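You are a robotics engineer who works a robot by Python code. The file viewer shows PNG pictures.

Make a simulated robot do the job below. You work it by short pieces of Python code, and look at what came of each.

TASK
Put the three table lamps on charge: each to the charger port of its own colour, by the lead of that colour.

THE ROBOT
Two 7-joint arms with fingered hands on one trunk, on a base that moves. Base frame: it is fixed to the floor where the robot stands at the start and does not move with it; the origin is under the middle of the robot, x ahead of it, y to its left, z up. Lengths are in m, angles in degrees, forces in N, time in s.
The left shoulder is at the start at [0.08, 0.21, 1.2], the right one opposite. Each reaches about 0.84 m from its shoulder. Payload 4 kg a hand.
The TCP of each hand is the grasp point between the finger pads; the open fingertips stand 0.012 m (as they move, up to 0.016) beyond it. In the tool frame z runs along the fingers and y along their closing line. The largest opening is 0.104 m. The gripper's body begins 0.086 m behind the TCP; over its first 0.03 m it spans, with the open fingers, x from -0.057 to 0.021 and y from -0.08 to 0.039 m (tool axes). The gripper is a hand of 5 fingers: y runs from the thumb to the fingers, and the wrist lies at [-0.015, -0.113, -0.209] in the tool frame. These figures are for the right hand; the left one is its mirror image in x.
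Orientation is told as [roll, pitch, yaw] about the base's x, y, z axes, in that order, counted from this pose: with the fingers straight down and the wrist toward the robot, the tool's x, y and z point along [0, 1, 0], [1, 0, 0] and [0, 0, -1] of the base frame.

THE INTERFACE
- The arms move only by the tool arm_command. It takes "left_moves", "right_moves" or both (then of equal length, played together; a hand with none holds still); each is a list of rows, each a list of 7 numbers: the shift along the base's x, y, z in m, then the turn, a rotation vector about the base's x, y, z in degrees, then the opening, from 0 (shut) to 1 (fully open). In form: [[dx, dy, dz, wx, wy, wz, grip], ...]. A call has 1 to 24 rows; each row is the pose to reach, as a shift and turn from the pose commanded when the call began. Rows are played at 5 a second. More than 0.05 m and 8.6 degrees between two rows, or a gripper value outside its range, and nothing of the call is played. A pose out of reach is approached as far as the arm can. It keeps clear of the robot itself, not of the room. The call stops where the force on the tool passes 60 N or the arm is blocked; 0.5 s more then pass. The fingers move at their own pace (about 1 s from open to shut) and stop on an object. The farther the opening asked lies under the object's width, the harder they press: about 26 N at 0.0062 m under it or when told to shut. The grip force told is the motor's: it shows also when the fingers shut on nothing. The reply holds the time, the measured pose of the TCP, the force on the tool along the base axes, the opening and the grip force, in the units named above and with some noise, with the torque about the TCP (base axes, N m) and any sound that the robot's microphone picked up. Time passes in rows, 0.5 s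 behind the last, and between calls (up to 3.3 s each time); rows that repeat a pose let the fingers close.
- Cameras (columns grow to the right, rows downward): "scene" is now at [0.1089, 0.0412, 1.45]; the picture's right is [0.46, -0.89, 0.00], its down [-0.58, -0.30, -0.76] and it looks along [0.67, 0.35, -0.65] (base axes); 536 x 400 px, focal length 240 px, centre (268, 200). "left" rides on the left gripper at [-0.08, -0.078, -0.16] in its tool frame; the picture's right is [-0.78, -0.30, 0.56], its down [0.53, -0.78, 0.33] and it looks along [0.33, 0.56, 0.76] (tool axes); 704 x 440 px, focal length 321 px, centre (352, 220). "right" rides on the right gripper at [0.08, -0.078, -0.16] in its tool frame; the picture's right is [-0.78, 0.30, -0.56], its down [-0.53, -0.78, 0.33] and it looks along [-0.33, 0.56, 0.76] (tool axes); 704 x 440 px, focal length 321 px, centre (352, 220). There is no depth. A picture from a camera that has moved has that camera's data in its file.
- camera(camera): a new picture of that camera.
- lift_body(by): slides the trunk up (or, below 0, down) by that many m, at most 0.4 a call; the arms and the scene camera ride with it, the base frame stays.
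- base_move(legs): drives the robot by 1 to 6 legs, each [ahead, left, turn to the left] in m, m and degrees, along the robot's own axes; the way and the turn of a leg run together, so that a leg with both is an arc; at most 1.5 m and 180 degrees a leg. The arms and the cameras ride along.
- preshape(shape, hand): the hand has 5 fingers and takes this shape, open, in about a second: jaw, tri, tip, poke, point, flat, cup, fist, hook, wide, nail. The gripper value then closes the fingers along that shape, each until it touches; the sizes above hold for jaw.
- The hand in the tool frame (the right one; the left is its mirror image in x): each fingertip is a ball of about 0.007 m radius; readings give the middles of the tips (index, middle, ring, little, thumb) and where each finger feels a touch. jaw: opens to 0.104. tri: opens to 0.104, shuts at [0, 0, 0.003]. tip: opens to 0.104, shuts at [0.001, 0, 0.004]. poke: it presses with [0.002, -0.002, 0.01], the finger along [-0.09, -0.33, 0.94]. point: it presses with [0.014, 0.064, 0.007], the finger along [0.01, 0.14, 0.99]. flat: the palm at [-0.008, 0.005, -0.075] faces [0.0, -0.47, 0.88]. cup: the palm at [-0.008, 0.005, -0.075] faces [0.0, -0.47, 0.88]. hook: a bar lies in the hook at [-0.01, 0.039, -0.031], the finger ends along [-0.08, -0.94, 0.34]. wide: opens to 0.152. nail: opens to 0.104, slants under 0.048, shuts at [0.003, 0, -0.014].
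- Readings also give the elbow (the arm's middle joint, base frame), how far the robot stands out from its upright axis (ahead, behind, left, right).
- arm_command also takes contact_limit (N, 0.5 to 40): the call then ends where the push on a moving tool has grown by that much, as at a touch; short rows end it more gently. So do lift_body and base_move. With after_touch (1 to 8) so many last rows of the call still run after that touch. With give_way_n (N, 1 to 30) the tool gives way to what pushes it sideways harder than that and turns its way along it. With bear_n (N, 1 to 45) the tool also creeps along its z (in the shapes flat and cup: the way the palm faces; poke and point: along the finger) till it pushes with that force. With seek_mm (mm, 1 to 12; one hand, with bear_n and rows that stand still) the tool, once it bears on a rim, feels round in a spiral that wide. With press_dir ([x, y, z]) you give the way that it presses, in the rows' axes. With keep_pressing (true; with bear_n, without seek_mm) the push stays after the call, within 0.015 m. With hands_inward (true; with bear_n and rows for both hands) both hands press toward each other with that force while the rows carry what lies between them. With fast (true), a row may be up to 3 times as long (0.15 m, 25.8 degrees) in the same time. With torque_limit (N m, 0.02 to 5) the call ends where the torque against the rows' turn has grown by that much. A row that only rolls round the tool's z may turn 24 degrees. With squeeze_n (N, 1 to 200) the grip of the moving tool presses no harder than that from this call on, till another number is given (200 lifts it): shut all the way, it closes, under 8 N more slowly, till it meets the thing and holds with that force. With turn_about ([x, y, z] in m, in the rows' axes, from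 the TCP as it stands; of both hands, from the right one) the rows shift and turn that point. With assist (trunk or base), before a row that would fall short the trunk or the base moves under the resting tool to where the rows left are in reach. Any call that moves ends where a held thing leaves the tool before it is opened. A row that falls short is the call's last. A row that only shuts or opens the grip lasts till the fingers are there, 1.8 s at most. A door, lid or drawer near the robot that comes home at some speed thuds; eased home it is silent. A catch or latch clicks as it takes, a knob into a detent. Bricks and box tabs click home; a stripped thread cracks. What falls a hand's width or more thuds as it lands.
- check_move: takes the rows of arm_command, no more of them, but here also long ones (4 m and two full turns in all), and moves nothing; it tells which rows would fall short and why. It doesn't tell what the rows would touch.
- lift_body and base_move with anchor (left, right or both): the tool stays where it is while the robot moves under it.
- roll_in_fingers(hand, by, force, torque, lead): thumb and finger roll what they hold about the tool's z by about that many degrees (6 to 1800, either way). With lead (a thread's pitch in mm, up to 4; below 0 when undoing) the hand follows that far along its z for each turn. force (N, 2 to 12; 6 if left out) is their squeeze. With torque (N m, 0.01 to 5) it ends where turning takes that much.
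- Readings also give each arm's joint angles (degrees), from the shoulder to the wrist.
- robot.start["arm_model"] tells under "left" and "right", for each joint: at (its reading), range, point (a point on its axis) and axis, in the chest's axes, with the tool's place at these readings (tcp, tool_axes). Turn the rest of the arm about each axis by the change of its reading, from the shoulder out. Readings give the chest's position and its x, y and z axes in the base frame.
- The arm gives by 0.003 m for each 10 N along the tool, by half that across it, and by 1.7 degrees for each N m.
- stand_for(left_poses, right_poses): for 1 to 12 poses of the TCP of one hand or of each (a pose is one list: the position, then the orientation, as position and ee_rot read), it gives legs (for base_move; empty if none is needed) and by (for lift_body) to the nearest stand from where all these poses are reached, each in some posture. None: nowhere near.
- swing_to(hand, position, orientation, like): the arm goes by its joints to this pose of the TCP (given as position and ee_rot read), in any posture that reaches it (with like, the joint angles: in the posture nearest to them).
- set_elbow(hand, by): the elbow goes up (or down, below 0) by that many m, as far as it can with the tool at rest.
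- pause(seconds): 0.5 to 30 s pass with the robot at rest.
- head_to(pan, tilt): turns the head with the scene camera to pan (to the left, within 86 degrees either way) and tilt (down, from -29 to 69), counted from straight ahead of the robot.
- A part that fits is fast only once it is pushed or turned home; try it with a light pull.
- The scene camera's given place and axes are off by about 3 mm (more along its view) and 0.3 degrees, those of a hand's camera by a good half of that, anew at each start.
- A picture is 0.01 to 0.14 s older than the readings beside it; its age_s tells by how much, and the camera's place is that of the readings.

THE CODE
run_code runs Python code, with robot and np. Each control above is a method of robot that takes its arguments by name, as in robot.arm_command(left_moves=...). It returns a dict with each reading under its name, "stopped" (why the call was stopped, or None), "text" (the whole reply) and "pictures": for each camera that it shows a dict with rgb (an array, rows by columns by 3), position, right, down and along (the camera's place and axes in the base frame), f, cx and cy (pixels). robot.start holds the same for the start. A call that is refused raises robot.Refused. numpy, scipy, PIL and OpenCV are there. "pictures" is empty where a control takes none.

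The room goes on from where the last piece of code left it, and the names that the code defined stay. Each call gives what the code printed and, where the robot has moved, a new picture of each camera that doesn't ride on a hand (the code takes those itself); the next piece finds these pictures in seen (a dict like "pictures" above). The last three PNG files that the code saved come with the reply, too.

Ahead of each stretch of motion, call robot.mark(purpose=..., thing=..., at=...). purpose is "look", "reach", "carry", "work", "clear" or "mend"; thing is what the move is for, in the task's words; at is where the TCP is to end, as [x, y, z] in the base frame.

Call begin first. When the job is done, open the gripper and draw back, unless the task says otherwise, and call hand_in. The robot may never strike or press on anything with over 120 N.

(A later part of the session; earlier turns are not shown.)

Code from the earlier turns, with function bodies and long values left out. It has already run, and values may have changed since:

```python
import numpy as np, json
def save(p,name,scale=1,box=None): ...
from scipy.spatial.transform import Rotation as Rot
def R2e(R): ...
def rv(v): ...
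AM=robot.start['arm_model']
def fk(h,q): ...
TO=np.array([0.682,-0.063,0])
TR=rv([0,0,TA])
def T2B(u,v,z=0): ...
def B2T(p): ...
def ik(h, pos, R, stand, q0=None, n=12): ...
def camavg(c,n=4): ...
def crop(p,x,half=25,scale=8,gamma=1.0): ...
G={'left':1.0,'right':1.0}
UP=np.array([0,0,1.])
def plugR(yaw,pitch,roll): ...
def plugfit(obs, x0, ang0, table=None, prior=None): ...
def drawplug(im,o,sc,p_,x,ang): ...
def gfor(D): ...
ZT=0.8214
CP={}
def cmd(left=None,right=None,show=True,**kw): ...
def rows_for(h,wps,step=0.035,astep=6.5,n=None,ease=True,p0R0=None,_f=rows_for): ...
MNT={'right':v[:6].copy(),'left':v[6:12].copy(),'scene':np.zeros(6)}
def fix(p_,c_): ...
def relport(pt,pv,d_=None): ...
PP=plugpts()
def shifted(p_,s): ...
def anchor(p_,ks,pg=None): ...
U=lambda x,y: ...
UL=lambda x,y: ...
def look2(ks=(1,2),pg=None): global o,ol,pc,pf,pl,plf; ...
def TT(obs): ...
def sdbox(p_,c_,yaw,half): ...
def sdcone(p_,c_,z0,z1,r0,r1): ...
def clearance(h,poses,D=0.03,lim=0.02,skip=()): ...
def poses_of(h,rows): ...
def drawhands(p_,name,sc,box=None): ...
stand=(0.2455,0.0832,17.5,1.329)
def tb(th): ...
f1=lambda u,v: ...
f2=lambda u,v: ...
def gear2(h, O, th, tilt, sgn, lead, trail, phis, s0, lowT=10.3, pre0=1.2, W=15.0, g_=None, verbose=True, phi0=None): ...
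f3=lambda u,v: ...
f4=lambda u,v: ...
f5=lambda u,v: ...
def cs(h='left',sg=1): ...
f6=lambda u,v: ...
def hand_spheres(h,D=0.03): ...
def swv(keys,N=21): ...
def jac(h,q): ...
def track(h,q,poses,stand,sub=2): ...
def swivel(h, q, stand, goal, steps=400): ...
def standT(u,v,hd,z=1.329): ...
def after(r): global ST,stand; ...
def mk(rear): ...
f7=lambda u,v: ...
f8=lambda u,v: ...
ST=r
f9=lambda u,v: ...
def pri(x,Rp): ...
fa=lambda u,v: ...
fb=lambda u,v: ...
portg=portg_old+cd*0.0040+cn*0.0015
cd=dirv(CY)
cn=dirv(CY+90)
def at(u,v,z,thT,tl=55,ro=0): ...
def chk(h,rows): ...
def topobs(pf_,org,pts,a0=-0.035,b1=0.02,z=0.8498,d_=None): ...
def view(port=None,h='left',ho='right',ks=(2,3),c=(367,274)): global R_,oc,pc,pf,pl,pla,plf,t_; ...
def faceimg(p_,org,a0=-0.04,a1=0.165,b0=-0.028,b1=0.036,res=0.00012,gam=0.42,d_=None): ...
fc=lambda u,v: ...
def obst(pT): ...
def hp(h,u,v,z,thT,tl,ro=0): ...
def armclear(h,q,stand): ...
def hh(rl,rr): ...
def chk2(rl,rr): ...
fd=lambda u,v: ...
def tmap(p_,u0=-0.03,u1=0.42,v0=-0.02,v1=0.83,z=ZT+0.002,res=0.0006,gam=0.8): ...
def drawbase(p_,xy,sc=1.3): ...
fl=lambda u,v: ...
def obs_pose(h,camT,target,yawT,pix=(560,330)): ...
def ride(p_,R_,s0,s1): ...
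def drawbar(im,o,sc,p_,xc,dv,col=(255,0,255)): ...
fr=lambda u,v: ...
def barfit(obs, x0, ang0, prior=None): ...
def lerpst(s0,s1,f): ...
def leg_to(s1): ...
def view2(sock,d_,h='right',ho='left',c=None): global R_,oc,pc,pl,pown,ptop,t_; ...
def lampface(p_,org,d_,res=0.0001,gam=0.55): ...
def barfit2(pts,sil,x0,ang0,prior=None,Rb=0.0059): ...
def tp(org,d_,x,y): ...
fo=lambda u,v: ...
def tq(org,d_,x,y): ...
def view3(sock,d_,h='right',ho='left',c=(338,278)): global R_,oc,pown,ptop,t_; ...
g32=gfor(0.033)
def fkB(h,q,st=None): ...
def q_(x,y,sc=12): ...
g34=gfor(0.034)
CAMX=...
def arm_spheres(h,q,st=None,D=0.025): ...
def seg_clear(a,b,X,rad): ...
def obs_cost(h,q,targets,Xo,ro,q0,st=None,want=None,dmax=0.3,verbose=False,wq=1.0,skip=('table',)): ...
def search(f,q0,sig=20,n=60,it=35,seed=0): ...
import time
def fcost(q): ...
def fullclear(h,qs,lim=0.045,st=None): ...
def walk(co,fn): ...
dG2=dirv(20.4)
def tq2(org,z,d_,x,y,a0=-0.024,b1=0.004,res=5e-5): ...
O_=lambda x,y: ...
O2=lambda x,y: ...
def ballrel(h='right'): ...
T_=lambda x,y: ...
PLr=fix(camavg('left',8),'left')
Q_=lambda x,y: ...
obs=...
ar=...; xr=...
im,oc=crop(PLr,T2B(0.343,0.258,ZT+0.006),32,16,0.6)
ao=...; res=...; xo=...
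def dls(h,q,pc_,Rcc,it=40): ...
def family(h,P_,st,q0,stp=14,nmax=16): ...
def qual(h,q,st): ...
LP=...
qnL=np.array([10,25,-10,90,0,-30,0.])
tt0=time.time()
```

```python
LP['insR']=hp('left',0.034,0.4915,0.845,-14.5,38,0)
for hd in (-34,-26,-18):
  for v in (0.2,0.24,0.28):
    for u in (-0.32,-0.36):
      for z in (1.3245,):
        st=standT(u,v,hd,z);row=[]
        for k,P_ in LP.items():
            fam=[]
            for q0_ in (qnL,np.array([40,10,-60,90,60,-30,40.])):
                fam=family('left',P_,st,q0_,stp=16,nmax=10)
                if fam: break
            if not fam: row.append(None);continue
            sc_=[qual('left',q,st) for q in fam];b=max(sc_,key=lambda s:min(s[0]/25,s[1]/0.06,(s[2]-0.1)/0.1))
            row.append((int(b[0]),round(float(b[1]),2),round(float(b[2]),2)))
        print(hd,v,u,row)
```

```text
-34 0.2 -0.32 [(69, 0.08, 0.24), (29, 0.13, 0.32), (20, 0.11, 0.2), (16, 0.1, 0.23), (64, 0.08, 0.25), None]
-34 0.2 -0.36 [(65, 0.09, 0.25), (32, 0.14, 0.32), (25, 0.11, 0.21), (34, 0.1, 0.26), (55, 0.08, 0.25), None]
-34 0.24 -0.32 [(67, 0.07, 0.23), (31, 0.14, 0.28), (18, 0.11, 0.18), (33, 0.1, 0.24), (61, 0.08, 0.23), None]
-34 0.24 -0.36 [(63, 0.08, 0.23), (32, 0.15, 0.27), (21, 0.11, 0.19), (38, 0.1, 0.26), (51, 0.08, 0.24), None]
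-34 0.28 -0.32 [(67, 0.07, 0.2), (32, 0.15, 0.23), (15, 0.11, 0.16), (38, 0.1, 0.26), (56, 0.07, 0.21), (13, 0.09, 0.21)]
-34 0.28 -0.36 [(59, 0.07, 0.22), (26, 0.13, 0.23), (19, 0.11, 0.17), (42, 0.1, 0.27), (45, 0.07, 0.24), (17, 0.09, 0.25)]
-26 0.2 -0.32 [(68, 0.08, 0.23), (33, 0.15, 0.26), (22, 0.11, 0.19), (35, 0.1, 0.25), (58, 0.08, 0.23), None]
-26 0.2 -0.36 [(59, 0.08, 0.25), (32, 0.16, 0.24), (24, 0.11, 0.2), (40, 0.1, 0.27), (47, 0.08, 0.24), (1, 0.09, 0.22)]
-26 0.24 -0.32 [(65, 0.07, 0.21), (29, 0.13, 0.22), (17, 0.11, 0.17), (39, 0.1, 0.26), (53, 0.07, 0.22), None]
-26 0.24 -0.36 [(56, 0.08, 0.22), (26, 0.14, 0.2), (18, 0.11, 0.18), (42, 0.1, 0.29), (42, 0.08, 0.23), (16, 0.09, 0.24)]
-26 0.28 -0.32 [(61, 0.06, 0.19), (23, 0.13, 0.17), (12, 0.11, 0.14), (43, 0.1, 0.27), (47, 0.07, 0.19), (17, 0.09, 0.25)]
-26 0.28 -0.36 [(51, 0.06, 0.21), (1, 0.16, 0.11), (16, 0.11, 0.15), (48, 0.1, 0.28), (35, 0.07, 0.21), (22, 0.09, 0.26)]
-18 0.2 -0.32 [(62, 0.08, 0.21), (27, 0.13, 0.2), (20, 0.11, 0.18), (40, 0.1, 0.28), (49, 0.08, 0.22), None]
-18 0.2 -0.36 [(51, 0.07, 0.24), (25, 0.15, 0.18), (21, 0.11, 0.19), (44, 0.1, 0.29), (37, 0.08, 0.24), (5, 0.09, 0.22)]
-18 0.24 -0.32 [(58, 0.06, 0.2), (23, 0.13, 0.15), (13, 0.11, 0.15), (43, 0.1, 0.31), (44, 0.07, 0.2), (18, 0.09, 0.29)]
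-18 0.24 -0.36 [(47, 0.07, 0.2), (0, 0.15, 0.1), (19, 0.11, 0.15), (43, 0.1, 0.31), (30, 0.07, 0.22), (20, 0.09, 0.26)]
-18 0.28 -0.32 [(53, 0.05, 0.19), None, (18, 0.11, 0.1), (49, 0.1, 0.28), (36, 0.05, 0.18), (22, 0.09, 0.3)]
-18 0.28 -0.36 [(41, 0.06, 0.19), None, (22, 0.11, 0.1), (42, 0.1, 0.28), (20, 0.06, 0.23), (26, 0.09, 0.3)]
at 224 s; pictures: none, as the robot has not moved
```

```python
pR,RR=CP['right']
R1=(pR-RR[:,2]*0.022+UP*0.014,RR,g32)
R2=hp('right',0.035,0.60,0.905,0,50,-6)+(g32,)
R3=hp('right',-0.005,0.46,0.95,-10,46,-4)+(0.1,)
R4=hp('right',0.05,0.28,1.0,-28,30,0)+(0.1,)
R5=hp('right',0.13,0.15,1.03,-50,15,0)+(0.1,)
Gs=G['right'];G['right']=g32
rowsR=rows_for('right',[R1,R2,R3,R4,R5],n=22);G['right']=Gs
rowsR=[list(dG2*0.001)+[0,0,0,g32]]*2+rowsR
pL_,RL_=CP['left']
L2=hp('left',0.29,0.36,1.16,62.7,18,0)+(gfor(0.034),)
dRl=np.degrees(Rot.from_matrix(L2[1]@RL_.T).as_rotvec());print(np.linalg.norm(dRl))
L1=(pL_+UP*0.11,rv(dRl*0.15)@RL_,0.1)
L1b=(T2B(0.28,0.47,1.165),rv(dRl*0.55)@RL_,0.14)
rowsL=rows_for('left',[L1,L1b,L2],n=24)
print(chk2(rowsL,rowsR),hh(rowsL,rowsR))
trr=track('right',ST['right_joint angles'],poses_of('right',rowsR),stand);trl=track('left',ST['left_joint angles'],poses_of('left',rowsL),stand)
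for a_,b_ in zip(trr[::4]+trr[-1:],trl[::4]+trl[-1:]): print(a_,b_)
print(fullclear('right',[o_[0] for o_ in trr]),fullclear('left',[o_[0] for o_ in trl]))
```

```text
85.39191501907247
every row is in reach
left  (np.float64(0.129), 0)
(array([  96.,  -41., -113.,   41.,  -94.,  -14.,  -11.]), array([-0.201,  0.272,  1.095]), 0.0) (array([  27.,   94., -114.,   83.,   80.,  -44.,  -68.]), array([-0.054,  0.703,  1.357]), 0.0)
(array([  80.,  -45., -102.,   56.,  -81.,  -22.,  -28.]), array([-0.259,  0.267,  1.111]), 0.0002) (array([  30.,  103., -105.,   86.,   90.,  -52.,  -64.]), array([-0.074,  0.71 ,  1.401]), 0.0)
(array([ 56., -44., -91.,  81., -70., -34., -33.]), array([-0.323,  0.206,  1.108]), 0.0003) (array([  29.,  106., -102.,   84.,   93.,  -53.,  -50.]), array([-0.071,  0.703,  1.415]), 0.0003)
(array([ 32., -45., -74., 107., -62., -42., -33.]), array([-0.364,  0.128,  1.114]), 0.0) (array([  23.,  108., -101.,   80.,   91.,  -53.,  -29.]), array([-0.051,  0.679,  1.422]), 0.0)
(array([ 27., -42., -58., 129., -36., -54., -45.]), array([-0.359,  0.111,  1.107]), 0.0) (array([  17.,  109., -103.,   79.,   87.,  -52.,   -7.]), array([-0.033,  0.656,  1.426]), 0.0)
(array([ 44., -26., -48., 138.,  -9., -78., -49.]), array([-0.287,  0.141,  1.061]), 0.0) (array([  10.,  109., -105.,   77.,   81.,  -53.,   18.]), array([-0.016,  0.626,  1.428]), 0.0)
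(array([ 58.,  -6., -48., 135.,   6., -93., -39.]), array([-0.197,  0.104,  1.028]), 0.0) (array([   5.,  109., -106.,   76.,   77.,  -55.,   32.]), array([-0.006,  0.606,  1.427]), 0.0)
{'green base': (0.01, 5, 0), 'red shade': (0.028, 22, 2), 'red base': (0.022, 8, 1), 'table': (0.011, 0, 1)} {}
at 224 s; pictures: scene
```

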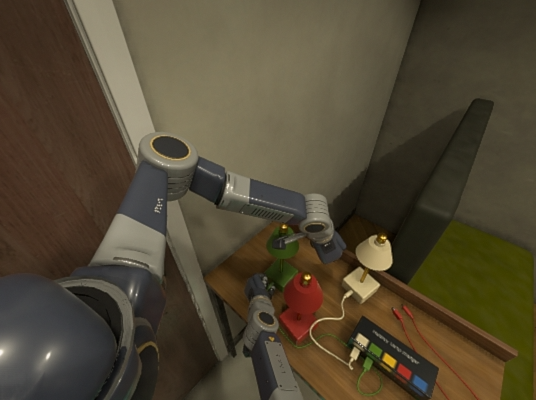

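```python
R4=hp('right',0.075,0.27,0.985,-35,38,0)+(0.1,)
R5=hp('right',0.17,0.10,1.0,-65,28,0)+(0.1,)
Gs=G['right'];G['right']=g32
rowsR=rows_for('right',[R1,R2,R3,R4,R5],n=22);G['right']=Gs
rowsR=[list(dG2*0.001)+[0,0,0,g32]]*2+rowsR
trr=track('right',ST['right_joint angles'],poses_of('right',rowsR),stand);print(trr[-1],fullclear('right',[o_[0] for o_ in trr]))
ok=chk2(rowsL,rowsR);print(ok,hh(rowsL,rowsR),np.abs(np.diff(np.array(rowsR)[:,:3],axis=0)).max())
if ok.startswith('every'):
    robot.mark(purpose='clear',thing='green lead plug in the green lamp',at=list(map(float,R5[0])))
    r=cmd(left=rowsL,right=rowsR)
```

```text
(array([ 55., -13., -48., 127., -18., -74., -33.]), array([-0.224,  0.125,  1.035]), 0.0) {'green base': (0.01, 5, 0), 'red shade': (0.029, 32, 1), 'red base': (0.022, 8, 1), 'table': (0.011, 0, 1)}
every row is in reach
left  (np.float64(0.129), 0) 0.03473822202652316
t 231.1 stopped: None {}
  left [0.85, 0.3676, 1.1648] [18.1, -0.3, -10.2] F [-0.3, 0.5, -0.6] T [-0.01, 0.01, 0.01] w 0.0171 gf 0.1
     q [6.4, 108.4, -105.8, 77.6, 75.9, -54.3, 32.7] elbowT [-0.008  0.608  1.431] tips [-0.0012, 0.0152, 0.0043] [0.0006, -0.017, 0.0033]
  right [0.8136, 0.0849, 1.0031] [-28.4, 0.0, 42.3] F [0.2, -0.8, 0.1] T [0.0, 0.01, 0.0] w 0.013 gf 0.1
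     q [22.4, -9.5, -20.2, 126.7, -17.0, -74.3, -25.1] elbowT [-0.222  0.083  1.04 ] tips [0.0002, 0.0118, 0.0042] [-0.0005, -0.0124, 0.0026]
   >> left joints allow a turn about the tool's z of: [90.0, -120.0]
   >> right joints allow a turn about the tool's z of: [90.0, -60.0]
at 231 s; pictures: scene
```

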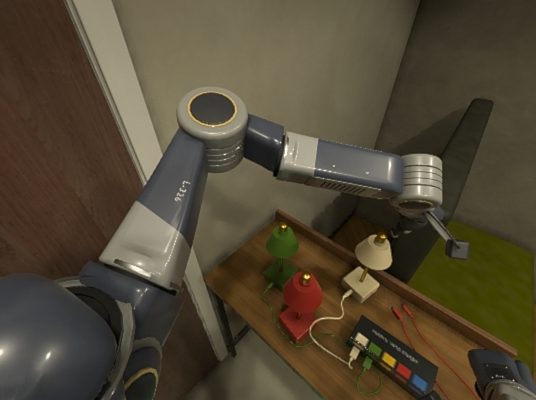

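```python
s1=standT(-0.34,0.20,-28,stand[3]);lg=leg_to(s1);print(lg)
dd_=rv([0,0,-lg[2]/2])@np.array([lg[0],lg[1],0])*(np.radians(lg[2]/2)/np.sin(np.radians(lg[2]/2)))
q=np.array(ST['left_joint angles'],float)
for f in np.linspace(0.1,1,10):
    st=tuple(np.array(stand)+(np.array(s1)-np.array(stand))*f);o_=track('left',q,[CP['left']],st)[0];q=o_[0]
print(o_)
robot.mark(purpose='reach',thing='red lead, flat plug',at=list(map(float,CP['left'][0])))
r=robot.base_move(legs=[[float(dd_[0]),float(dd_[1]),lg[2]]],anchor='left');after(r)
```

```text
[-0.07287190953737374, -0.0512020927575823, -43.1]
(array([  81.,  118., -105.,  103.,   81.,  -42.,   29.]), array([-0.031,  0.567,  1.473]), 0.0)
t 233.1 stopped: None {}
  left [0.8487, 0.3688, 1.1635] [17.8, -0.2, -9.8] F [0.4, -0.2, 0.7] T [-0.01, 0.02, -0.01] w 0.0171 gf 0.0
     q [20.1, 110.9, -105.6, 85.5, 75.5, -53.2, 35.9] elbowT [-0.003  0.612  1.44 ] tips [-0.0012, 0.0152, 0.0043] [0.0006, -0.017, 0.0033]
  right [0.8046, 0.0039, 1.0033] [-28.3, -0.1, 34.4] F [-1.0, -0.1, -0.3] T [0.01, 0.0, 0.02] w 0.013 gf 0.0
     q [22.4, -9.5, -20.2, 126.7, -17.0, -74.2, -25.2] elbowT [-0.257  0.062  1.036] tips [0.0002, 0.0118, 0.0042] [-0.0005, -0.0124, 0.0026]
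   >> cut short: leg 1
stand [-0.2895  0.2507  0.    ] (0.3305, 0.089, 24.6, 1.3298)
at 233 s; pictures: scene
```

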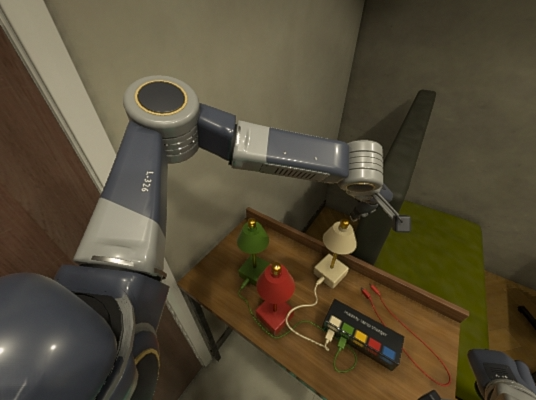

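```python
ps=camavg('scene',8);pl=camavg('left',6)
save(ps,'a.png',2);save(pl,'b.png',2);tmap(fix(ps,'scene') if 'scene' in MNT else ps).save('c.png')
```

```text
at 233 s; pictures: a.png, b.png, c.png
```

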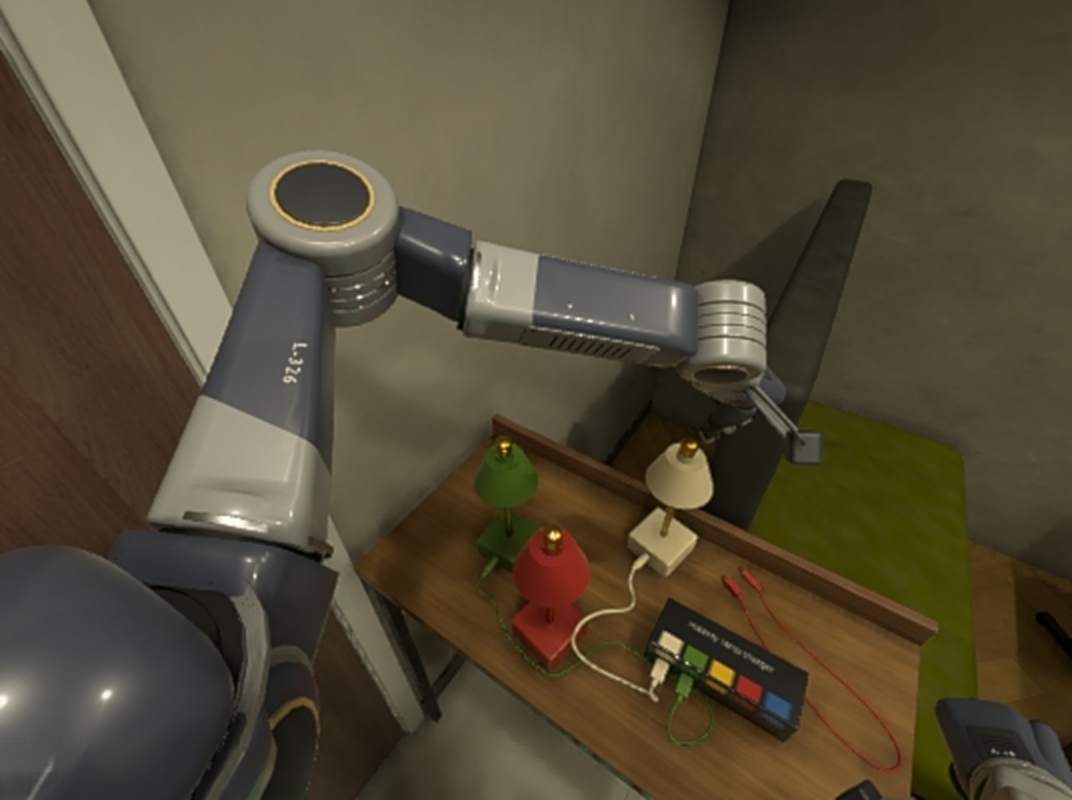

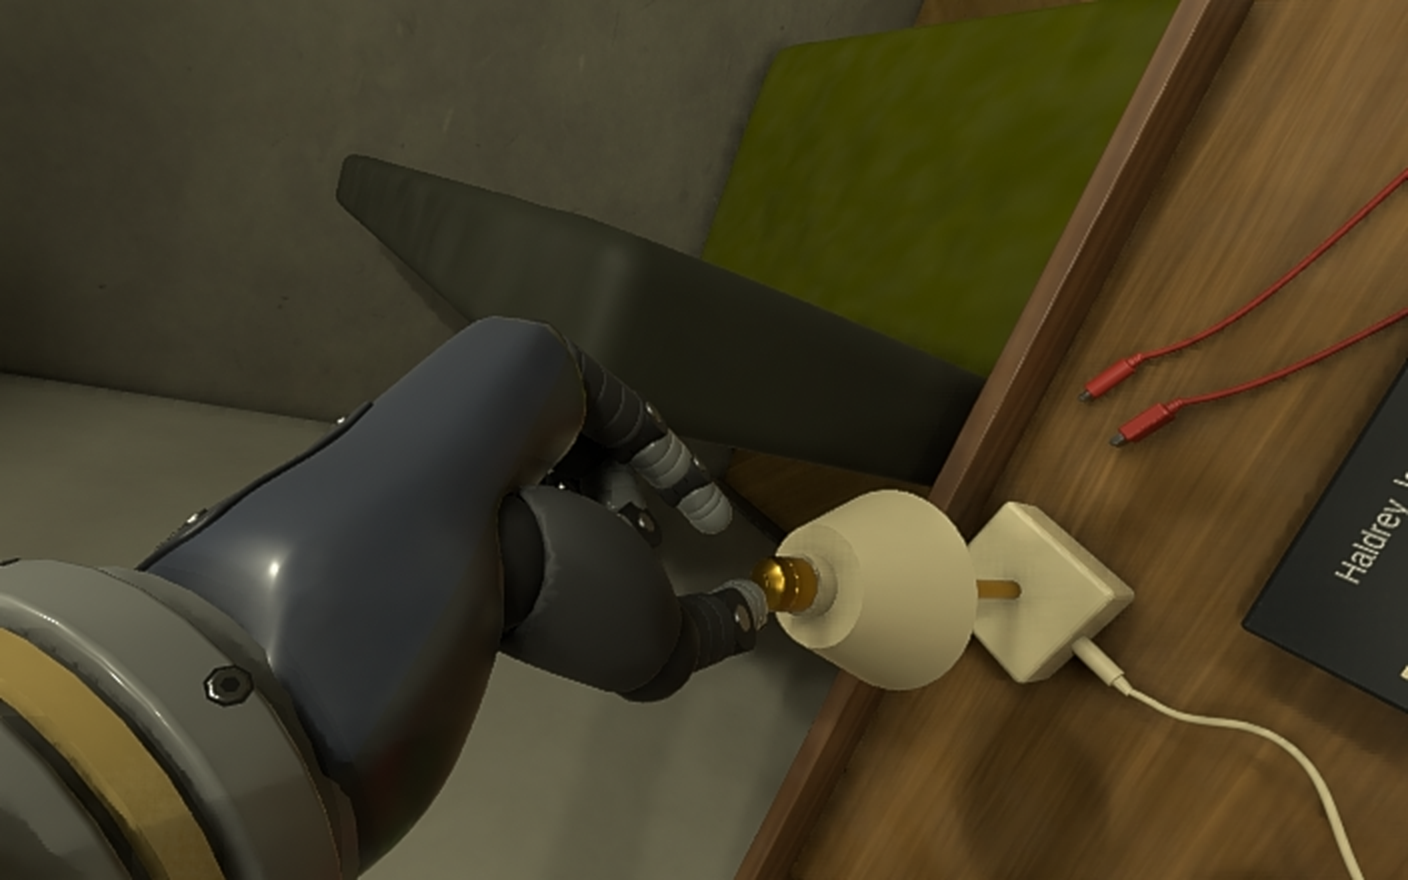

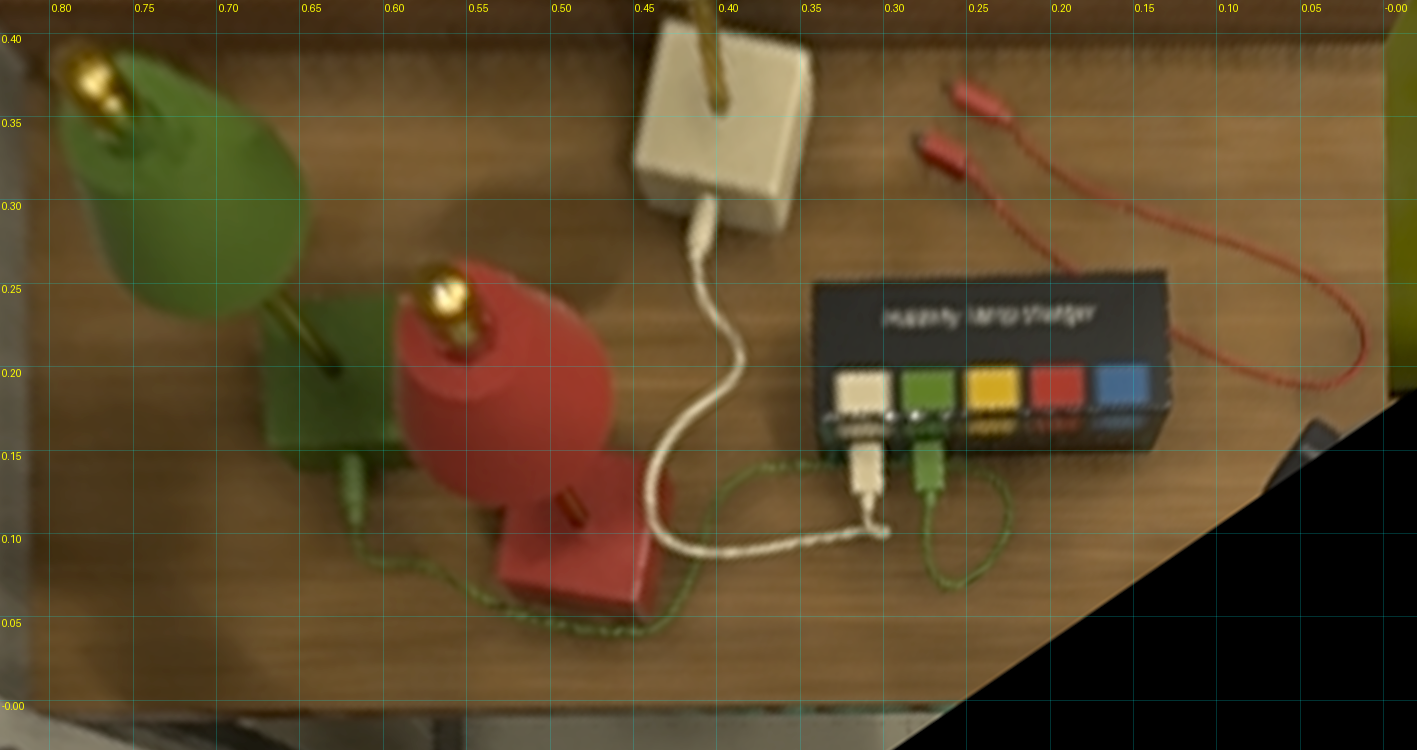

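```python
print(r['text'][:1500])
fam=family('left',CP['left'],stand,ST['left_joint angles'],stp=14,nmax=14)
fam.sort(key=lambda q:fkB('left',q)[2][3][2])
for q in fam[::2]: print(q.round(0),B2T(fkB('left',q)[2][3]).round(2),np.round(qual('left',q,stand),2))
```

```text
clock: 233.1
left_position: [0.8487, 0.3688, 1.1635]
left_ee_rot: [17.8, -0.2, -9.8]
left_force: [0.4, -0.2, 0.7]
left_torque: [-0.01, 0.02, -0.01]
left_width: 0.0171
left_grip_force: 0.0
left_shape: tip
left_fingertips: [[-0.0012, 0.0152, 0.0043], [0.0093, -0.0043, -0.047], [0.0255, -0.0069, -0.0553], [0.0368, -0.0088, -0.0621], [0.0006, -0.017, 0.0033]]
left_joint angles: [20.1, 110.9, -105.6, 85.5, 75.5, -53.2, 35.9]
left_elbow: [0.4951, 0.5202, 1.4404]
right_position: [0.8046, 0.0039, 1.0033]
right_ee_rot: [-28.3, -0.1, 34.4]
right_force: [-1.0, -0.1, -0.3]
right_torque: [0.01, 0.0, 0.02]
right_width: 0.013
right_grip_force: 0.0
right_shape: tip
right_fingertips: [[0.0002, 0.0118, 0.0042], [-0.0093, -0.0035, -0.0471], [-0.0254, -0.0065, -0.0549], [-0.0366, -0.0086, -0.0623], [-0.0005, -0.0124, 0.0026]]
right_joint angles: [22.4, -9.5, -20.2, 126.7, -17.0, -74.2, -25.2]
right_elbow: [0.4185, -0.0815, 1.0358]
trunk travel left (down, up): [-0.705, 0.135]
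robot x, y, heading: [0.3257, 0.0882, 24.6]
stands out: [0.633, 0.27, 0.396, 0.303]
chest position: [0.3305, 0.089, 1.3298]
chest axes: [[0.9096, 0.4155, -0.0022], [-0.4155, 0.9096, -0.0003], [0.0019, 0.0012, 1.0]]
head pan, tilt: [27.6, 40.6]
cut short: leg 1
[-23.  53.   4.  85.  -8. -97. -24.] [-0.02  0.4   1.13] [18.33  0.06  0.12]
[-30.  53.  13.  85. -14. -96. -29.] [-0.03  0.38  1.14] [19.3   0.08  0.09]
[ -5.  55. -24.  85.  11. -96.  -9.] [-0.    0.49  1.15] [18.75  0.02  0.2 ]
[  6.  62. -42.  85.  24. -93.   2.] [0.01 0.54 1.18] [22.11  0.05  0.25]
[ 15.  71. -59.  85.  38. -87.  12.] [0.01 0.59 1.22] [28.38  0.11  0.3 ]
[ 20.  83. -75.  85.  51. -77.  22.] [0.02 0.62 1.29] [37.61  0.14  0.33]
[ 22.  97. -90.  85.  64. -66.  30.] [0.01 0.63 1.37] [27.21  0.13  0.34]
[  20.  110. -106.   85.   76.  -53.   35.] [0.   0.61 1.44] [13.66  0.15  0.32]
[  14.  122. -123.   85.   88.  -40.   37.] [-0.01  0.57  1.5 ] [1.95 0.19 0.29]
at 233 s; pictures: none, as the robot has not moved
```

```python
s1=standT(-0.34,0.20,-28,stand[3])
q=min(fam,key=lambda q:abs(fkB('left',q)[2][3][2]-1.22))
for f in np.linspace(0.1,1,10):
    st=tuple(np.array(stand)+(np.array(s1)-np.array(stand))*f);o_=track('left',q,[CP['left']],st)[0];q=o_[0]
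    if round(f*10)%3==1: print(o_,fullclear('left',[q],0.06,st))
r=robot.set_elbow(hand='left',by=-0.2);after(r)
```

```text
(array([ 20.,  70., -59.,  87.,  37., -88.,  12.]), array([0.017, 0.586, 1.218]), 0.0) {}
(array([ 36.,  66., -56.,  94.,  37., -91.,   9.]), array([0.02 , 0.574, 1.2  ]), 0.0) {}
(array([ 53.,  62., -54., 100.,  37., -93.,   4.]), array([0.015, 0.554, 1.182]), 0.0) {'red shade': (0.058, 26, 0)}
(array([ 69.,  59., -51., 103.,  39., -95.,  -2.]), array([0.004, 0.525, 1.165]), 0.0) {'red shade': (0.039, 26, 0)}
t 234.7 stopped: None {}
  left [0.849, 0.3683, 1.1635] [17.7, -0.2, -9.8] F [-0.4, -0.2, -0.3] T [0.0, -0.01, -0.02] w 0.0171 gf 0.1
     q [16.5, 74.0, -63.0, 85.5, 40.8, -85.2, 15.1] elbowT [0.018 0.598 1.241] tips [-0.0012, 0.0152, 0.0043] [0.0006, -0.017, 0.0033]
  right [0.8049, 0.0035, 1.0033] [-28.2, 0.0, 34.6] F [-0.3, 0.5, -0.2] T [-0.04, 0.0, 0.02] w 0.013 gf 0.0
     q [22.4, -9.3, -20.3, 126.9, -17.0, -74.5, -25.2] elbowT [-0.254  0.063  1.038] tips [0.0002, 0.0118, 0.0042] [-0.0005, -0.0124, 0.0026]
stand [-0.2892  0.2499  0.    ] (0.331, 0.0884, 24.6, 1.329)
at 235 s; pictures: scene
```

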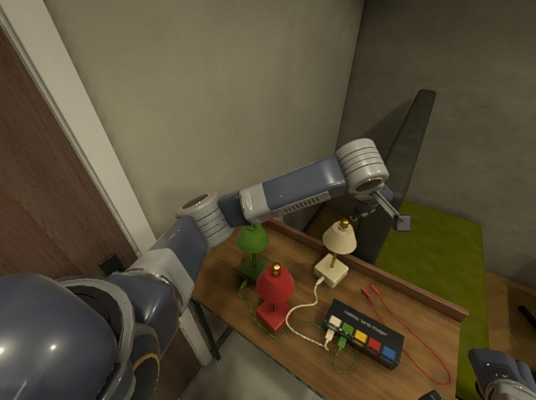

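```python
s1=standT(-0.34,0.20,-28,stand[3]);q=np.array(ST['left_joint angles'],float)
for f in np.linspace(0.1,1,10):
    st=tuple(np.array(stand)+(np.array(s1)-np.array(stand))*f);o_=track('left',q,[CP['left']],st)[0];q=o_[0]
    if round(f*10)%3==1: print(o_,fullclear('left',[q],0.09,st))
# onward to the pick
Hv=hp('left',0.31,0.25,0.92,62.7,25,0)
ps_=poses_of('left',rows_for('left',[hp('left',0.285,0.27,1.12,62.7,20,0)+(0.1,),Hv+(0.1,),LP['pickF']+(0.1,)]))
tr=track('left',q,ps_,s1);print(tr[-1],fullclear('left',[o_[0] for o_ in tr],0.06,s1))
```

```text
(array([ 22.,  73., -63.,  87.,  41., -86.,  14.]), array([0.018, 0.596, 1.233]), 0.0) {'white shade': (0.061, 0, 0)}
(array([ 38.,  70., -61.,  94.,  41., -88.,  12.]), array([0.021, 0.587, 1.218]), 0.0) {'white shade': (0.067, 0, 0)}
(array([ 56.,  67., -60., 100.,  42., -90.,   8.]), array([0.015, 0.572, 1.203]), 0.0) {'red shade': (0.084, 26, 0), 'white shade': (0.063, 0, 0)}
(array([ 73.,  64., -57., 103.,  44., -91.,   2.]), array([0.001, 0.546, 1.187]), 0.0001) {'red shade': (0.066, 26, 0), 'white shade': (0.065, 0, 0)}
(array([ 59.,  39., -86.,  67.,   0., -48.,  27.]), array([-0.023,  0.46 ,  1.095]), 0.0) {'red shade': (0.006, 27, 13), 'charger': (0.032, 8, 12), 'table': (0.005, 5, 13), 'rail': (0.03, 2, 13), 'red stem': (0.057, 28, 13)}
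at 235 s; pictures: none, as the robot has not moved
```

```python
lg=leg_to(s1);print(lg)
dd_=rv([0,0,-lg[2]/2])@np.array([lg[0],lg[1],0])*(np.radians(lg[2]/2)/np.sin(np.radians(lg[2]/2)))
robot.mark(purpose='reach',thing='red lead, flat plug',at=list(map(float,CP['left'][0])))
r=robot.base_move(legs=[[float(dd_[0]),float(dd_[1]),lg[2]]],anchor='left');after(r)
```

```text
[-0.05655560120567127, -0.04328201532426176, -35.1]
t 240.3 stopped: None {}
  left [0.8495, 0.367, 1.1624] [17.5, -0.3, -10.4] F [0.0, -0.4, 0.2] T [-0.01, 0.02, 0.01] w 0.0171 gf 0.0
     q [72.9, 62.6, -55.8, 103.8, 43.0, -91.6, 1.0] elbowT [0.002 0.54  1.18 ] tips [-0.0012, 0.0152, 0.0043] [0.0006, -0.017, 0.0033]
  right [0.6348, -0.3206, 1.0036] [-28.4, 0.0, -1.0] F [0.6, 0.1, -0.1] T [0.01, -0.01, -0.01] w 0.013 gf 0.0
     q [22.4, -9.3, -20.3, 126.6, -17.0, -74.2, -25.1] elbowT [-0.421  0.026  1.034] tips [0.0002, 0.0118, 0.0042] [-0.0005, -0.0124, 0.0026]
stand [-0.3413  0.1995  0.    ] (0.2965, 0.0246, -10.5, 1.3311)
at 240 s; pictures: scene
```

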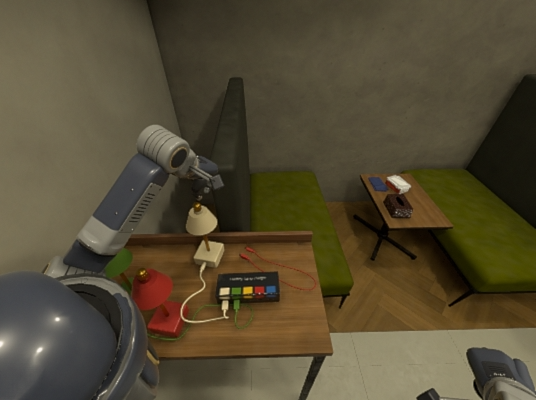

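```python
Hv=hp('left',0.312,0.252,0.885,62.7,25,0)
for nm,P_ in (('now',CP['left']),('hover',Hv),('pick',LP['pickF'])):
    fam=family('left',P_,stand,ST['left_joint angles'],stp=14,nmax=14);fam.sort(key=lambda q:np.arctan2(*(B2T(fkB('left',q)[2][3])-[0,0.3,1.3])[[1,2]]))
    print(nm)
    for q in fam[::2]: print('  ',q.round(0),B2T(fkB('left',q)[2][3]).round(2),np.round(qual('left',q,stand),3))
```

```text
now
   [  14.   47.   23.  103.   -8. -107.  -47.] [0.02 0.29 1.11] [8.354 0.108 0.25 ]
   [   1.   53.   41.  103.  -20. -104.  -58.] [0.02 0.23 1.14] [11.074  0.163  0.2  ]
   [ -9.  63.  56. 103. -33. -98. -70.] [0.02 0.18 1.18] [16.788  0.205  0.151]
   [  79.  122. -111.  103.   83.  -36.   30.] [-0.03  0.55  1.5 ] [2.01  0.204 0.458]
   [ 83. 107. -97. 103.  74. -51.  25.] [-0.03  0.59  1.42] [17.062  0.164  0.495]
   [ 83.  91. -84. 103.  64. -66.  19.] [-0.02  0.6   1.33] [23.863  0.153  0.509]
   [ 80.  76. -71. 103.  54. -80.  10.] [-0.01  0.59  1.25] [27.393  0.132  0.496]
   [ 73.  62. -56. 103.  43. -91.   0.] [-0.    0.54  1.18] [24.212  0.062  0.462]
   [ 62.  53. -40. 103.  32. -99. -10.] [0.01 0.49 1.14] [16.213  0.012  0.417]
   [  49.   47.  -22.  103.   20. -104.  -21.] [0.01 0.43 1.11] [11.189  0.009  0.369]
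   [  35.   44.   -4.  103.    9. -106.  -31.] [0.02 0.37 1.1 ] [8.548 0.037 0.321]
   [  21.   45.   14.  103.   -2. -107.  -42.] [0.02 0.32 1.11] [7.908 0.082 0.274]
hover
   [-11.  19.  29.  77. -20. -52. -21.] [-0.12  0.29  1.04] [63.247  0.127  0.184]
   [-25.  23.  50.  77. -24. -49. -30.] [-0.12  0.25  1.05] [65.745  0.132  0.15 ]
   [-35.  32.  71.  77. -27. -45. -41.] [-0.12  0.2   1.07] [69.815  0.132  0.106]
   [  43.   80. -134.   77.   26.  -46.   76.] [0.11 0.44 1.29] [13.372  0.102  0.424]
   [  52.   69. -118.   77.   20.  -52.   59.] [0.08 0.48 1.23] [28.561  0.051  0.442]
   [  57.   56. -103.   77.   12.  -56.   43.] [0.03 0.49 1.17] [43.595  0.003  0.43 ]
   [ 59.  42. -87.  77.   4. -58.  26.] [-0.01  0.47  1.11] [47.879  0.009  0.391]
   [ 55.  30. -69.  77.  -4. -58.  12.] [-0.05  0.43  1.07] [52.101  0.039  0.339]
   [ 44.  23. -48.  77.  -9. -57.   1.] [-0.08  0.39  1.05] [58.289  0.066  0.291]
   [ 30.  19. -26.  77. -13. -55.  -6.] [-0.1   0.36  1.04] [59.542  0.087  0.256]
   [ 14.  17.  -4.  77. -16. -54. -12.] [-0.11  0.33  1.04] [60.843  0.104  0.227]
   [ -3.  18.  18.  77. -19. -53. -18.] [-0.11  0.3   1.04] [62.336  0.119  0.199]
pick
   [ -9.  20.  33.  66. -20. -41. -24.] [-0.11  0.29  1.04] [64.425  0.097  0.184]
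   [-22.  25.  55.  66. -23. -38. -34.] [-0.11  0.25  1.05] [64.424  0.097  0.151]
   [-30.  33.  76.  66. -25. -35. -48.] [-0.11  0.2   1.08] [64.426  0.097  0.114]
   [  43.   72. -136.   66.   21.  -40.   78.] [0.1  0.44 1.25] [11.387  0.067  0.417]
   [  51.   62. -120.   66.   14.  -44.   60.] [0.07 0.47 1.2 ] [27.312  0.019  0.43 ]
   [  57.   51. -104.   66.    7.  -47.   43.] [0.02 0.48 1.15] [43.476 -0.01   0.416]
   [ 58.  39. -86.  66.   0. -47.  27.] [-0.02  0.46  1.1 ] [48.723  0.009  0.378]
   [ 54.  28. -66.  66.  -6. -47.  12.] [-0.06  0.42  1.06] [53.288  0.034  0.329]
   [ 43.  22. -44.  66. -11. -46.   1.] [-0.08  0.39  1.05] [63.908  0.056  0.286]
   [ 29.  19. -22.  66. -14. -44.  -7.] [-0.1   0.36  1.04] [64.44   0.075  0.253]
   [ 14.  18.  -0.  66. -17. -43. -13.] [-0.1   0.33  1.04] [64.432  0.089  0.226]
   [ -2.  19.  22.  66. -19. -42. -20.] [-0.11  0.3   1.04] [64.427  0.097  0.199]
at 240 s; pictures: none, as the robot has not moved
```

```python
qa=np.array(ST['left_joint angles'],float)
for tgt in ((0.30,0.235,0.93),(0.27,0.18,0.98)):
  P_=hp('left',*tgt,62.7,25,0)
  fam=family('left',P_,stand,[14,17,-4,77,-16,-54,-12],stp=14,nmax=4)
  for qb in fam[::2]:
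    qs=[qa+(qb-qa)*f for f in np.linspace(0,1,21)]
    print(tgt,qb.round(0),fullclear('left',qs,0.07))
  print([tuple(B2T(fkB('left',q)[0]).round(2)) for q in qs[::4]])
```

```text
(0.3, 0.235, 0.93) [ 11.  18.  -5.  85. -17. -63. -11.] {'red shade': (0.003, 26, 6), 'white shade': (0.068, 0, 0)}
(0.3, 0.235, 0.93) [ 28.  20. -27.  85. -13. -65.  -6.] {'red shade': (0.01, 26, 7), 'white shade': (0.064, 5, 3)}
(0.3, 0.235, 0.93) [ 43.  24. -48.  85.  -9. -66.   2.] {'red shade': (0.013, 27, 9), 'white shade': (0.048, 5, 5)}
(0.3, 0.235, 0.93) [ -5.  19.  16.  85. -20. -62. -17.] {'red shade': (-0.001, 26, 5), 'white shade': (0.068, 0, 0)}
(0.3, 0.235, 0.93) [-21.  22.  38.  85. -23. -60. -24.] {'red shade': (-0.002, 26, 5), 'white shade': (0.068, 0, 0)}
[(np.float64(0.29), np.float64(0.36), np.float64(1.17)), (np.float64(0.34), np.float64(0.29), np.float64(1.21)), (np.float64(0.37), np.float64(0.25), np.float64(1.2)), (np.float64(0.37), np.float64(0.22), np.float64(1.14)), (np.float64(0.35), np.float64(0.21), np.float64(1.04)), (np.float64(0.3), np.float64(0.23), np.float64(0.93))]
(0.27, 0.18, 0.98) [  4.  21.  -9.  91. -21. -76.  -4.] {'red shade': (0.0, 26, 6), 'white shade': (0.068, 0, 0)}
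(0.27, 0.18, 0.98) [ 20.  24. -30.  91. -16. -78.   2.] {'red shade': (0.004, 26, 7), 'white shade': (0.068, 0, 0), 'red stem': (0.07, 26, 9)}
(0.27, 0.18, 0.98) [ 34.  29. -51.  91.  -9. -80.  10.] {'red shade': (0.007, 26, 8), 'white shade': (0.063, 5, 3)}
(0.27, 0.18, 0.98) [-12.  22.  13.  91. -25. -74. -10.] {'red shade': (-0.002, 26, 5), 'white shade': (0.068, 0, 0)}
(0.27, 0.18, 0.98) [-28.  24.  34.  91. -30. -71. -16.] {'red shade': (-0.002, 26, 4), 'white shade': (0.068, 0, 0)}
[(np.float64(0.29), np.float64(0.36), np.float64(1.17)), (np.float64(0.33), np.float64(0.28), np.float64(1.21)), (np.float64(0.35), np.float64(0.22), np.float64(1.21)), (np.float64(0.35), np.float64(0.18), np.float64(1.16)), (np.float64(0.32), np.float64(0.16), np.float64(1.07)), (np.float64(0.27), np.float64(0.18), np.float64(0.98))]
at 240 s; pictures: none, as the robot has not moved
```

```python
for tgt,thT,tl in (((0.27,0.15,1.0),62.7,25),((0.24,0.12,1.02),62.7,25),((0.26,0.10,0.97),62.7,25),((0.26,0.17,0.98),70,30)):
    P_=hp('left',*tgt,thT,tl,0)
    rows=rows_for('left',[hp('left',0.275,0.25,1.15,62.7,20,0)+(g34,),P_+(g34,)])
    tr=track('left',qa,poses_of('left',rows),stand)
    print(tgt,tr[-1],fullclear('left',[o_[0] for o_ in tr],0.07))
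    fam=family('left',P_,stand,tr[-1][0],stp=14,nmax=10)
    fam=[q for q in fam if fkB('left',q)[2][3][2]<=tr[-1][1][2]+0.005 and B2T(fkB('left',q)[2][3])[1]>0.22];fam.sort(key=lambda q:-B2T(fkB('left',q)[2][3])[1])
    print('   ',[(tuple(float(x) for x in B2T(fkB('left',q)[2][3]).round(2)),round(float(qual('left',q,stand)[1]),3)) for q in fam[::2]])
```

```text
(0.27, 0.15, 1.0) (array([ 41.,  53., -80.,  89.,  11., -84.,  34.]), array([0.051, 0.418, 1.147]), 0.0) {'red shade': (0.006, 26, 10), 'white shade': (0.068, 0, 0)}
    [((0.05, 0.42, 1.15), 0.007), ((0.01, 0.39, 1.1), 0.029), ((-0.03, 0.35, 1.07), 0.067), ((-0.06, 0.32, 1.06), 0.104), ((-0.08, 0.29, 1.05), 0.141), ((-0.1, 0.25, 1.06), 0.179)]
(0.24, 0.12, 1.02) (array([ 35.,  55., -79.,  92.,  12., -91.,  39.]), array([0.063, 0.395, 1.155]), 0.0) {'red shade': (0.019, 26, 7)}
    [((0.06, 0.4, 1.16), 0.024), ((0.02, 0.37, 1.11), 0.038), ((-0.02, 0.34, 1.07), 0.075), ((-0.05, 0.31, 1.06), 0.112), ((-0.08, 0.28, 1.06), 0.15), ((-0.11, 0.24, 1.06), 0.19)]
(0.26, 0.1, 0.97) (array([ 30.,  52., -80.,  81.,   9., -82.,  41.]), array([0.059, 0.377, 1.146]), 0.0) {'red shade': (0.023, 26, 8)}
    [((0.06, 0.38, 1.15), 0.034), ((0.01, 0.36, 1.1), 0.05), ((-0.03, 0.33, 1.07), 0.084), ((-0.06, 0.3, 1.06), 0.121), ((-0.08, 0.27, 1.06), 0.158), ((-0.11, 0.24, 1.06), 0.192)]
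(0.26, 0.17, 0.98) (array([ 39.,  51., -84.,  87.,   5., -90.,  42.]), array([0.05 , 0.412, 1.143]), 0.0) {'red shade': (0.008, 26, 9)}
    [((0.05, 0.41, 1.14), 0.009), ((0.0, 0.39, 1.09), 0.031), ((-0.04, 0.35, 1.07), 0.069), ((-0.07, 0.32, 1.05), 0.105), ((-0.09, 0.3, 1.05), 0.139), ((-0.11, 0.27, 1.05), 0.174)]
at 240 s; pictures: none, as the robot has not moved
```

```python
for u,v in ((-0.39,0.19),(-0.41,0.19),(-0.40,0.17)):
    st=standT(u,v,-28,stand[3])
    P_=hp('left',0.30,0.235,0.93,62.7,25,0)
    fam=family('left',P_,st,[25,20,-20,70,-16,-54,-12],stp=14,nmax=4)
    for qb in fam[::3]:
        qs=[qa+(qb-qa)*f for f in np.linspace(0,1,21)]
        print((u,v),qb.round(0),B2T(fkB('left',qb,st)[2][3]).round(2),fullclear('left',qs,0.08,st))
    print([tuple(float(x) for x in B2T(fkB('left',q,st)[0]).round(2)) for q in qs[::4]])
    row=[]
    for k,P_ in LP.items():
        fam=family('left',P_,st,qnL,stp=16,nmax=10)
        if not fam: row.append(None);continue
        sc_=[qual('left',q,st) for q in fam];b=max(sc_,key=lambda s:min(s[0]/25,s[1]/0.06,(s[2]-0.1)/0.1));row.append((int(b[0]),round(float(b[1]),2),round(float(b[2]),2)))
    print(row)
```

```text
(-0.39, 0.19) [ 23.  27. -18.  74. -11. -61. -10.] [-0.1   0.33  1.06] {'red shade': (0.048, 26, 8), 'charger': (0.077, 5, 20)}
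(-0.39, 0.19) [ 43.  34. -51.  74.  -2. -62.   4.] [-0.08  0.39  1.08] {'red shade': (0.047, 27, 10), 'white shade': (0.06, 5, 10), 'charger': (0.077, 5, 20)}
(-0.39, 0.19) [  9.  26.   4.  74. -16. -59. -17.] [-0.12  0.3   1.05] {'red shade': (0.044, 26, 6), 'charger': (0.077, 5, 20)}
[(0.24, 0.35, 1.17), (0.29, 0.31, 1.18), (0.33, 0.28, 1.16), (0.34, 0.26, 1.1), (0.33, 0.24, 1.02), (0.3, 0.23, 0.93)]
[(52, 0.09, 0.26), (31, 0.16, 0.26), (28, 0.11, 0.21), (41, 0.1, 0.28), (39, 0.08, 0.25), (2, 0.09, 0.25)]
(-0.41, 0.19) [ 23.  31. -18.  69. -10. -59. -10.] [-0.11  0.33  1.06] {'red shade': (0.062, 27, 8), 'white shade': (0.078, 5, 15), 'charger': (0.077, 5, 20)}
(-0.41, 0.19) [ 41.  38. -51.  69.   1. -60.   4.] [-0.08  0.39  1.09] {'red shade': (0.059, 27, 10), 'white shade': (0.063, 5, 12), 'charger': (0.077, 5, 20)}
(-0.41, 0.19) [  9.  30.   4.  69. -16. -58. -18.] [-0.12  0.29  1.06] {'red shade': (0.06, 26, 7), 'charger': (0.077, 5, 20)}
[(0.22, 0.35, 1.17), (0.28, 0.32, 1.18), (0.32, 0.29, 1.16), (0.34, 0.27, 1.11), (0.33, 0.25, 1.03), (0.3, 0.23, 0.93)]
[(45, 0.09, 0.27), (27, 0.16, 0.25), (29, 0.11, 0.22), (43, 0.1, 0.29), (31, 0.08, 0.36), (5, 0.09, 0.26)]
(-0.4, 0.17) [ 26.  28. -17.  73.  -9. -59. -13.] [-0.11  0.32  1.06] {'red shade': (0.062, 26, 7), 'charger': (0.077, 5, 20)}
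(-0.4, 0.17) [ 45.  34. -50.  73.   0. -60.   1.] [-0.09  0.38  1.08] {'red shade': (0.062, 27, 10), 'white shade': (0.069, 5, 13), 'charger': (0.077, 5, 20)}
(-0.4, 0.17) [ 11.  27.   5.  73. -14. -58. -21.] [-0.12  0.28  1.06] {'red shade': (0.059, 26, 6), 'charger': (0.077, 5, 20)}
[(0.23, 0.33, 1.17), (0.28, 0.3, 1.18), (0.32, 0.27, 1.16), (0.34, 0.25, 1.11), (0.33, 0.24, 1.03), (0.3, 0.23, 0.93)]
[(50, 0.1, 0.27), (31, 0.16, 0.28), (31, 0.11, 0.22), (36, 0.1, 0.3), (37, 0.08, 0.24), (3, 0.09, 0.27)]
at 240 s; pictures: none, as the robot has not moved
```

```python
s2=standT(-0.395,0.175,-28,stand[3])
portr=portg-cn*0.072;print(B2T(portr))
qins=max(family('left',LP['insF'],s2,qnL,stp=16,nmax=10),key=lambda q:min(qual('left',q,s2)[0]/25,(qual('left',q,s2)[2]-0.1)/0.1))
Xo,ro,_,_,_=arm_spheres('left',qins,s2);tgr=[portr-cd*0.002,portr-cd*0.015]
qRn=np.array(ST['right_joint angles'],float)
def bcost(q,verbose=False):
    X,rad,p_,R_,pts=arm_spheres('right',q,s2,0.014);c=p_+R_@CAMX['right'][0];A=CAMX['right'][1]@R_.T;pT=B2T(p_);info={}
    pen=200*(max(0,0.17-pT[0])+max(0,pT[0]-0.205)+max(0,0.168-pT[1])+max(0,pT[1]-0.3)+abs(pT[2]-0.889))
    an=np.degrees(np.arccos(-R_[2,2]));pen+=max(0,an-25)*0.1;info['lean']=round(an)
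    ob={k:(v_-rad)[3 if k=='charger' else 0:][:].min() for k,v_ in obst((X-TO)@TR).items() if k!='charger'};m=min(ob.values());pen+=max(0,0.04-m)*300;info['clear']=(min(ob,key=ob.get),round(m,3))
    m=(np.linalg.norm(X[:,None]-Xo[None],axis=2)-rad[:,None]-ro[None]).min();pen+=max(0,0.03-m)*200;info['other']=round(m,3)
    for t in tgr:
        w=A@(t-c);u,v=352+321*w[0]/max(w[2],1e-3),220+321*w[1]/max(w[2],1e-3);pen+=(max(0,60-u)+max(0,u-644)+max(0,50-v)+max(0,v-390))*0.02
        t2=t+(c-t)*0.012/np.linalg.norm(c-t);pen+=max(0,0.012-seg_clear(c,t,X[:24],rad[:24]))*300+max(0,0.002-seg_clear(c,t2,Xo,ro))*300
    cT=B2T(c);pen+=max(0,cT[0]-0.13)*100+abs(cT[1]-0.2)*8
    rg=np.array(AM['right']['range']);pen+=(np.maximum(0,rg[:,0]+15-q)+np.maximum(0,q-rg[:,1]+15)).sum()*0.2+max(0,30-q[3])*0.1+np.linalg.norm(q-qRn)*0.002
    info.update(pix=(round(u),round(v)),cam=cT.round(3),tcp=pT.round(3),elbow=B2T(pts[3]).round(3),e=R2e(R_).round(0))
    return (pen,info) if verbose else pen
q0_=ik('right',*hp('right',0.19,0.175,0.886,-90,0,15),s2,q0=np.array([-30,40,0,40,0,-20,0.]),n=4)
print(q0_)
bb=[]
for sd in range(2):
    b=search(bcost,q0_[0][0] if q0_ else np.array([-30,40,0,40,0,-20,0.]),sig=8,seed=sd,it=30);bb.append(b);print(b[0].round(2),b[1].round(0),bcost(b[1],True)[1])
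```

```text
[0.1454 0.2085 0.845 ]
[(array([-47.,  46., -19.,  32., -27., -36.,  54.]), array([-0.23,  0.01,  1.11])), (array([-55.,  45.,   7.,  32., -40., -33.,  45.]), array([-0.25,  0.04,  1.11]))]
0.3 [-48.  48.  10.  30.  -2. -32.  14.] {'lean': 17, 'clear': ('table', np.float64(0.056)), 'other': np.float64(0.03), 'pix': (221, 373), 'cam': array([0.094, 0.201, 1.054]), 'tcp': array([0.193, 0.168, 0.889]), 'elbow': array([-0.23 ,  0.025,  1.115]), 'e': array([15., -7., 19.])}
0.33 [-38.  49. -22.  30.  12. -34.  38.] {'lean': 21, 'clear': ('table', np.float64(0.057)), 'other': np.float64(0.03), 'pix': (244, 382), 'cam': array([0.109, 0.197, 1.064]), 'tcp': array([0.191, 0.169, 0.889]), 'elbow': array([-0.214, -0.018,  1.121]), 'e': array([21., -2., 11.])}
at 240 s; pictures: none, as the robot has not moved
```

```python
lg=leg_to(s2);print(lg)
robot.mark(purpose='reach',thing='red lead, flat plug',at=list(map(float,hp('left',0.305,0.24,0.92,62.7,25,0)[0])))
r=robot.base_move(legs=[[lg[0],lg[1],0.0]]);after(r)
qa=np.array(ST['left_joint angles'],float)
Psw=hp('left',0.305,0.24,0.92,62.7,25,0)
qb=family('left',Psw,stand,[24,28,-17,72,-9,-59,-13],nmax=0)[0]
qs=[qa+(qb-qa)*f for f in np.linspace(0,1,21)];print(qb.round(0),fullclear('left',qs,0.08))
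```

```text
[-0.035913223767790305, -0.046806773375494194, 0.0]
t 241.9 stopped: None {}
  left [0.8047, 0.326, 1.164] [17.7, -0.4, -10.2] F [-0.2, 0.4, -0.1] T [-0.01, -0.01, -0.01] w 0.0171 gf 0.1
     q [72.9, 62.6, -55.8, 103.8, 42.9, -91.6, 1.0] elbowT [-0.051  0.518  1.181] tips [-0.0012, 0.0152, 0.0043] [0.0006, -0.017, 0.0033]
  right [0.5899, -0.3607, 1.0034] [-28.3, -0.1, -1.0] F [-0.3, -0.1, 0.1] T [-0.02, -0.05, -0.02] w 0.013 gf 0.1
     q [22.4, -9.3, -20.2, 126.5, -16.9, -74.2, -25.1] elbowT [-0.475  0.005  1.039] tips [0.0002, 0.0118, 0.0042] [-0.0005, -0.0124, 0.0026]
stand [-0.3966  0.1758  0.    ] (0.2509, -0.0146, -10.4, 1.3296)
[ 25.  28. -17.  72.  -9. -58. -13.] {'red shade': (0.057, 26, 7), 'white shade': (0.077, 5, 15), 'charger': (0.073, 6, 20)}
at 242 s; pictures: scene
```

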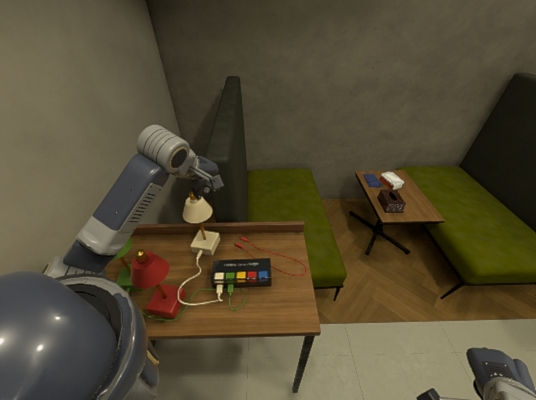

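```python
r=robot.swing_to(hand='left',position=[float(x) for x in Psw[0]],orientation=[float(x) for x in R2e(Psw[1])],like=[float(x) for x in qb]);after(r)
```

```text
t 244.1 stopped: None {}
  left [0.9007, 0.2573, 0.9237] [25.0, 0.1, -9.8] F [0.2, -0.2, 0.6] T [-0.02, 0.0, 0.0] w 0.0171 gf 0.1
     q [24.7, 26.5, -15.4, 73.5, -9.7, -58.4, -13.7] elbowT [-0.108  0.322  1.052] tips [-0.0012, 0.0152, 0.0043] [0.0006, -0.017, 0.0033]
  right [0.5917, -0.3582, 1.0029] [-28.3, 0.0, -0.9] F [0.2, -0.1, -0.3] T [-0.01, 0.0, 0.01] w 0.013 gf 0.1
     q [22.4, -9.4, -20.3, 126.6, -17.0, -74.2, -25.1] elbowT [-0.475  0.005  1.039] tips [0.0002, 0.0118, 0.0042] [-0.0005, -0.0124, 0.0026]
stand [-0.3937  0.176   0.    ] (0.2536, -0.0135, -10.4, 1.3299)
at 244 s; pictures: scene
```

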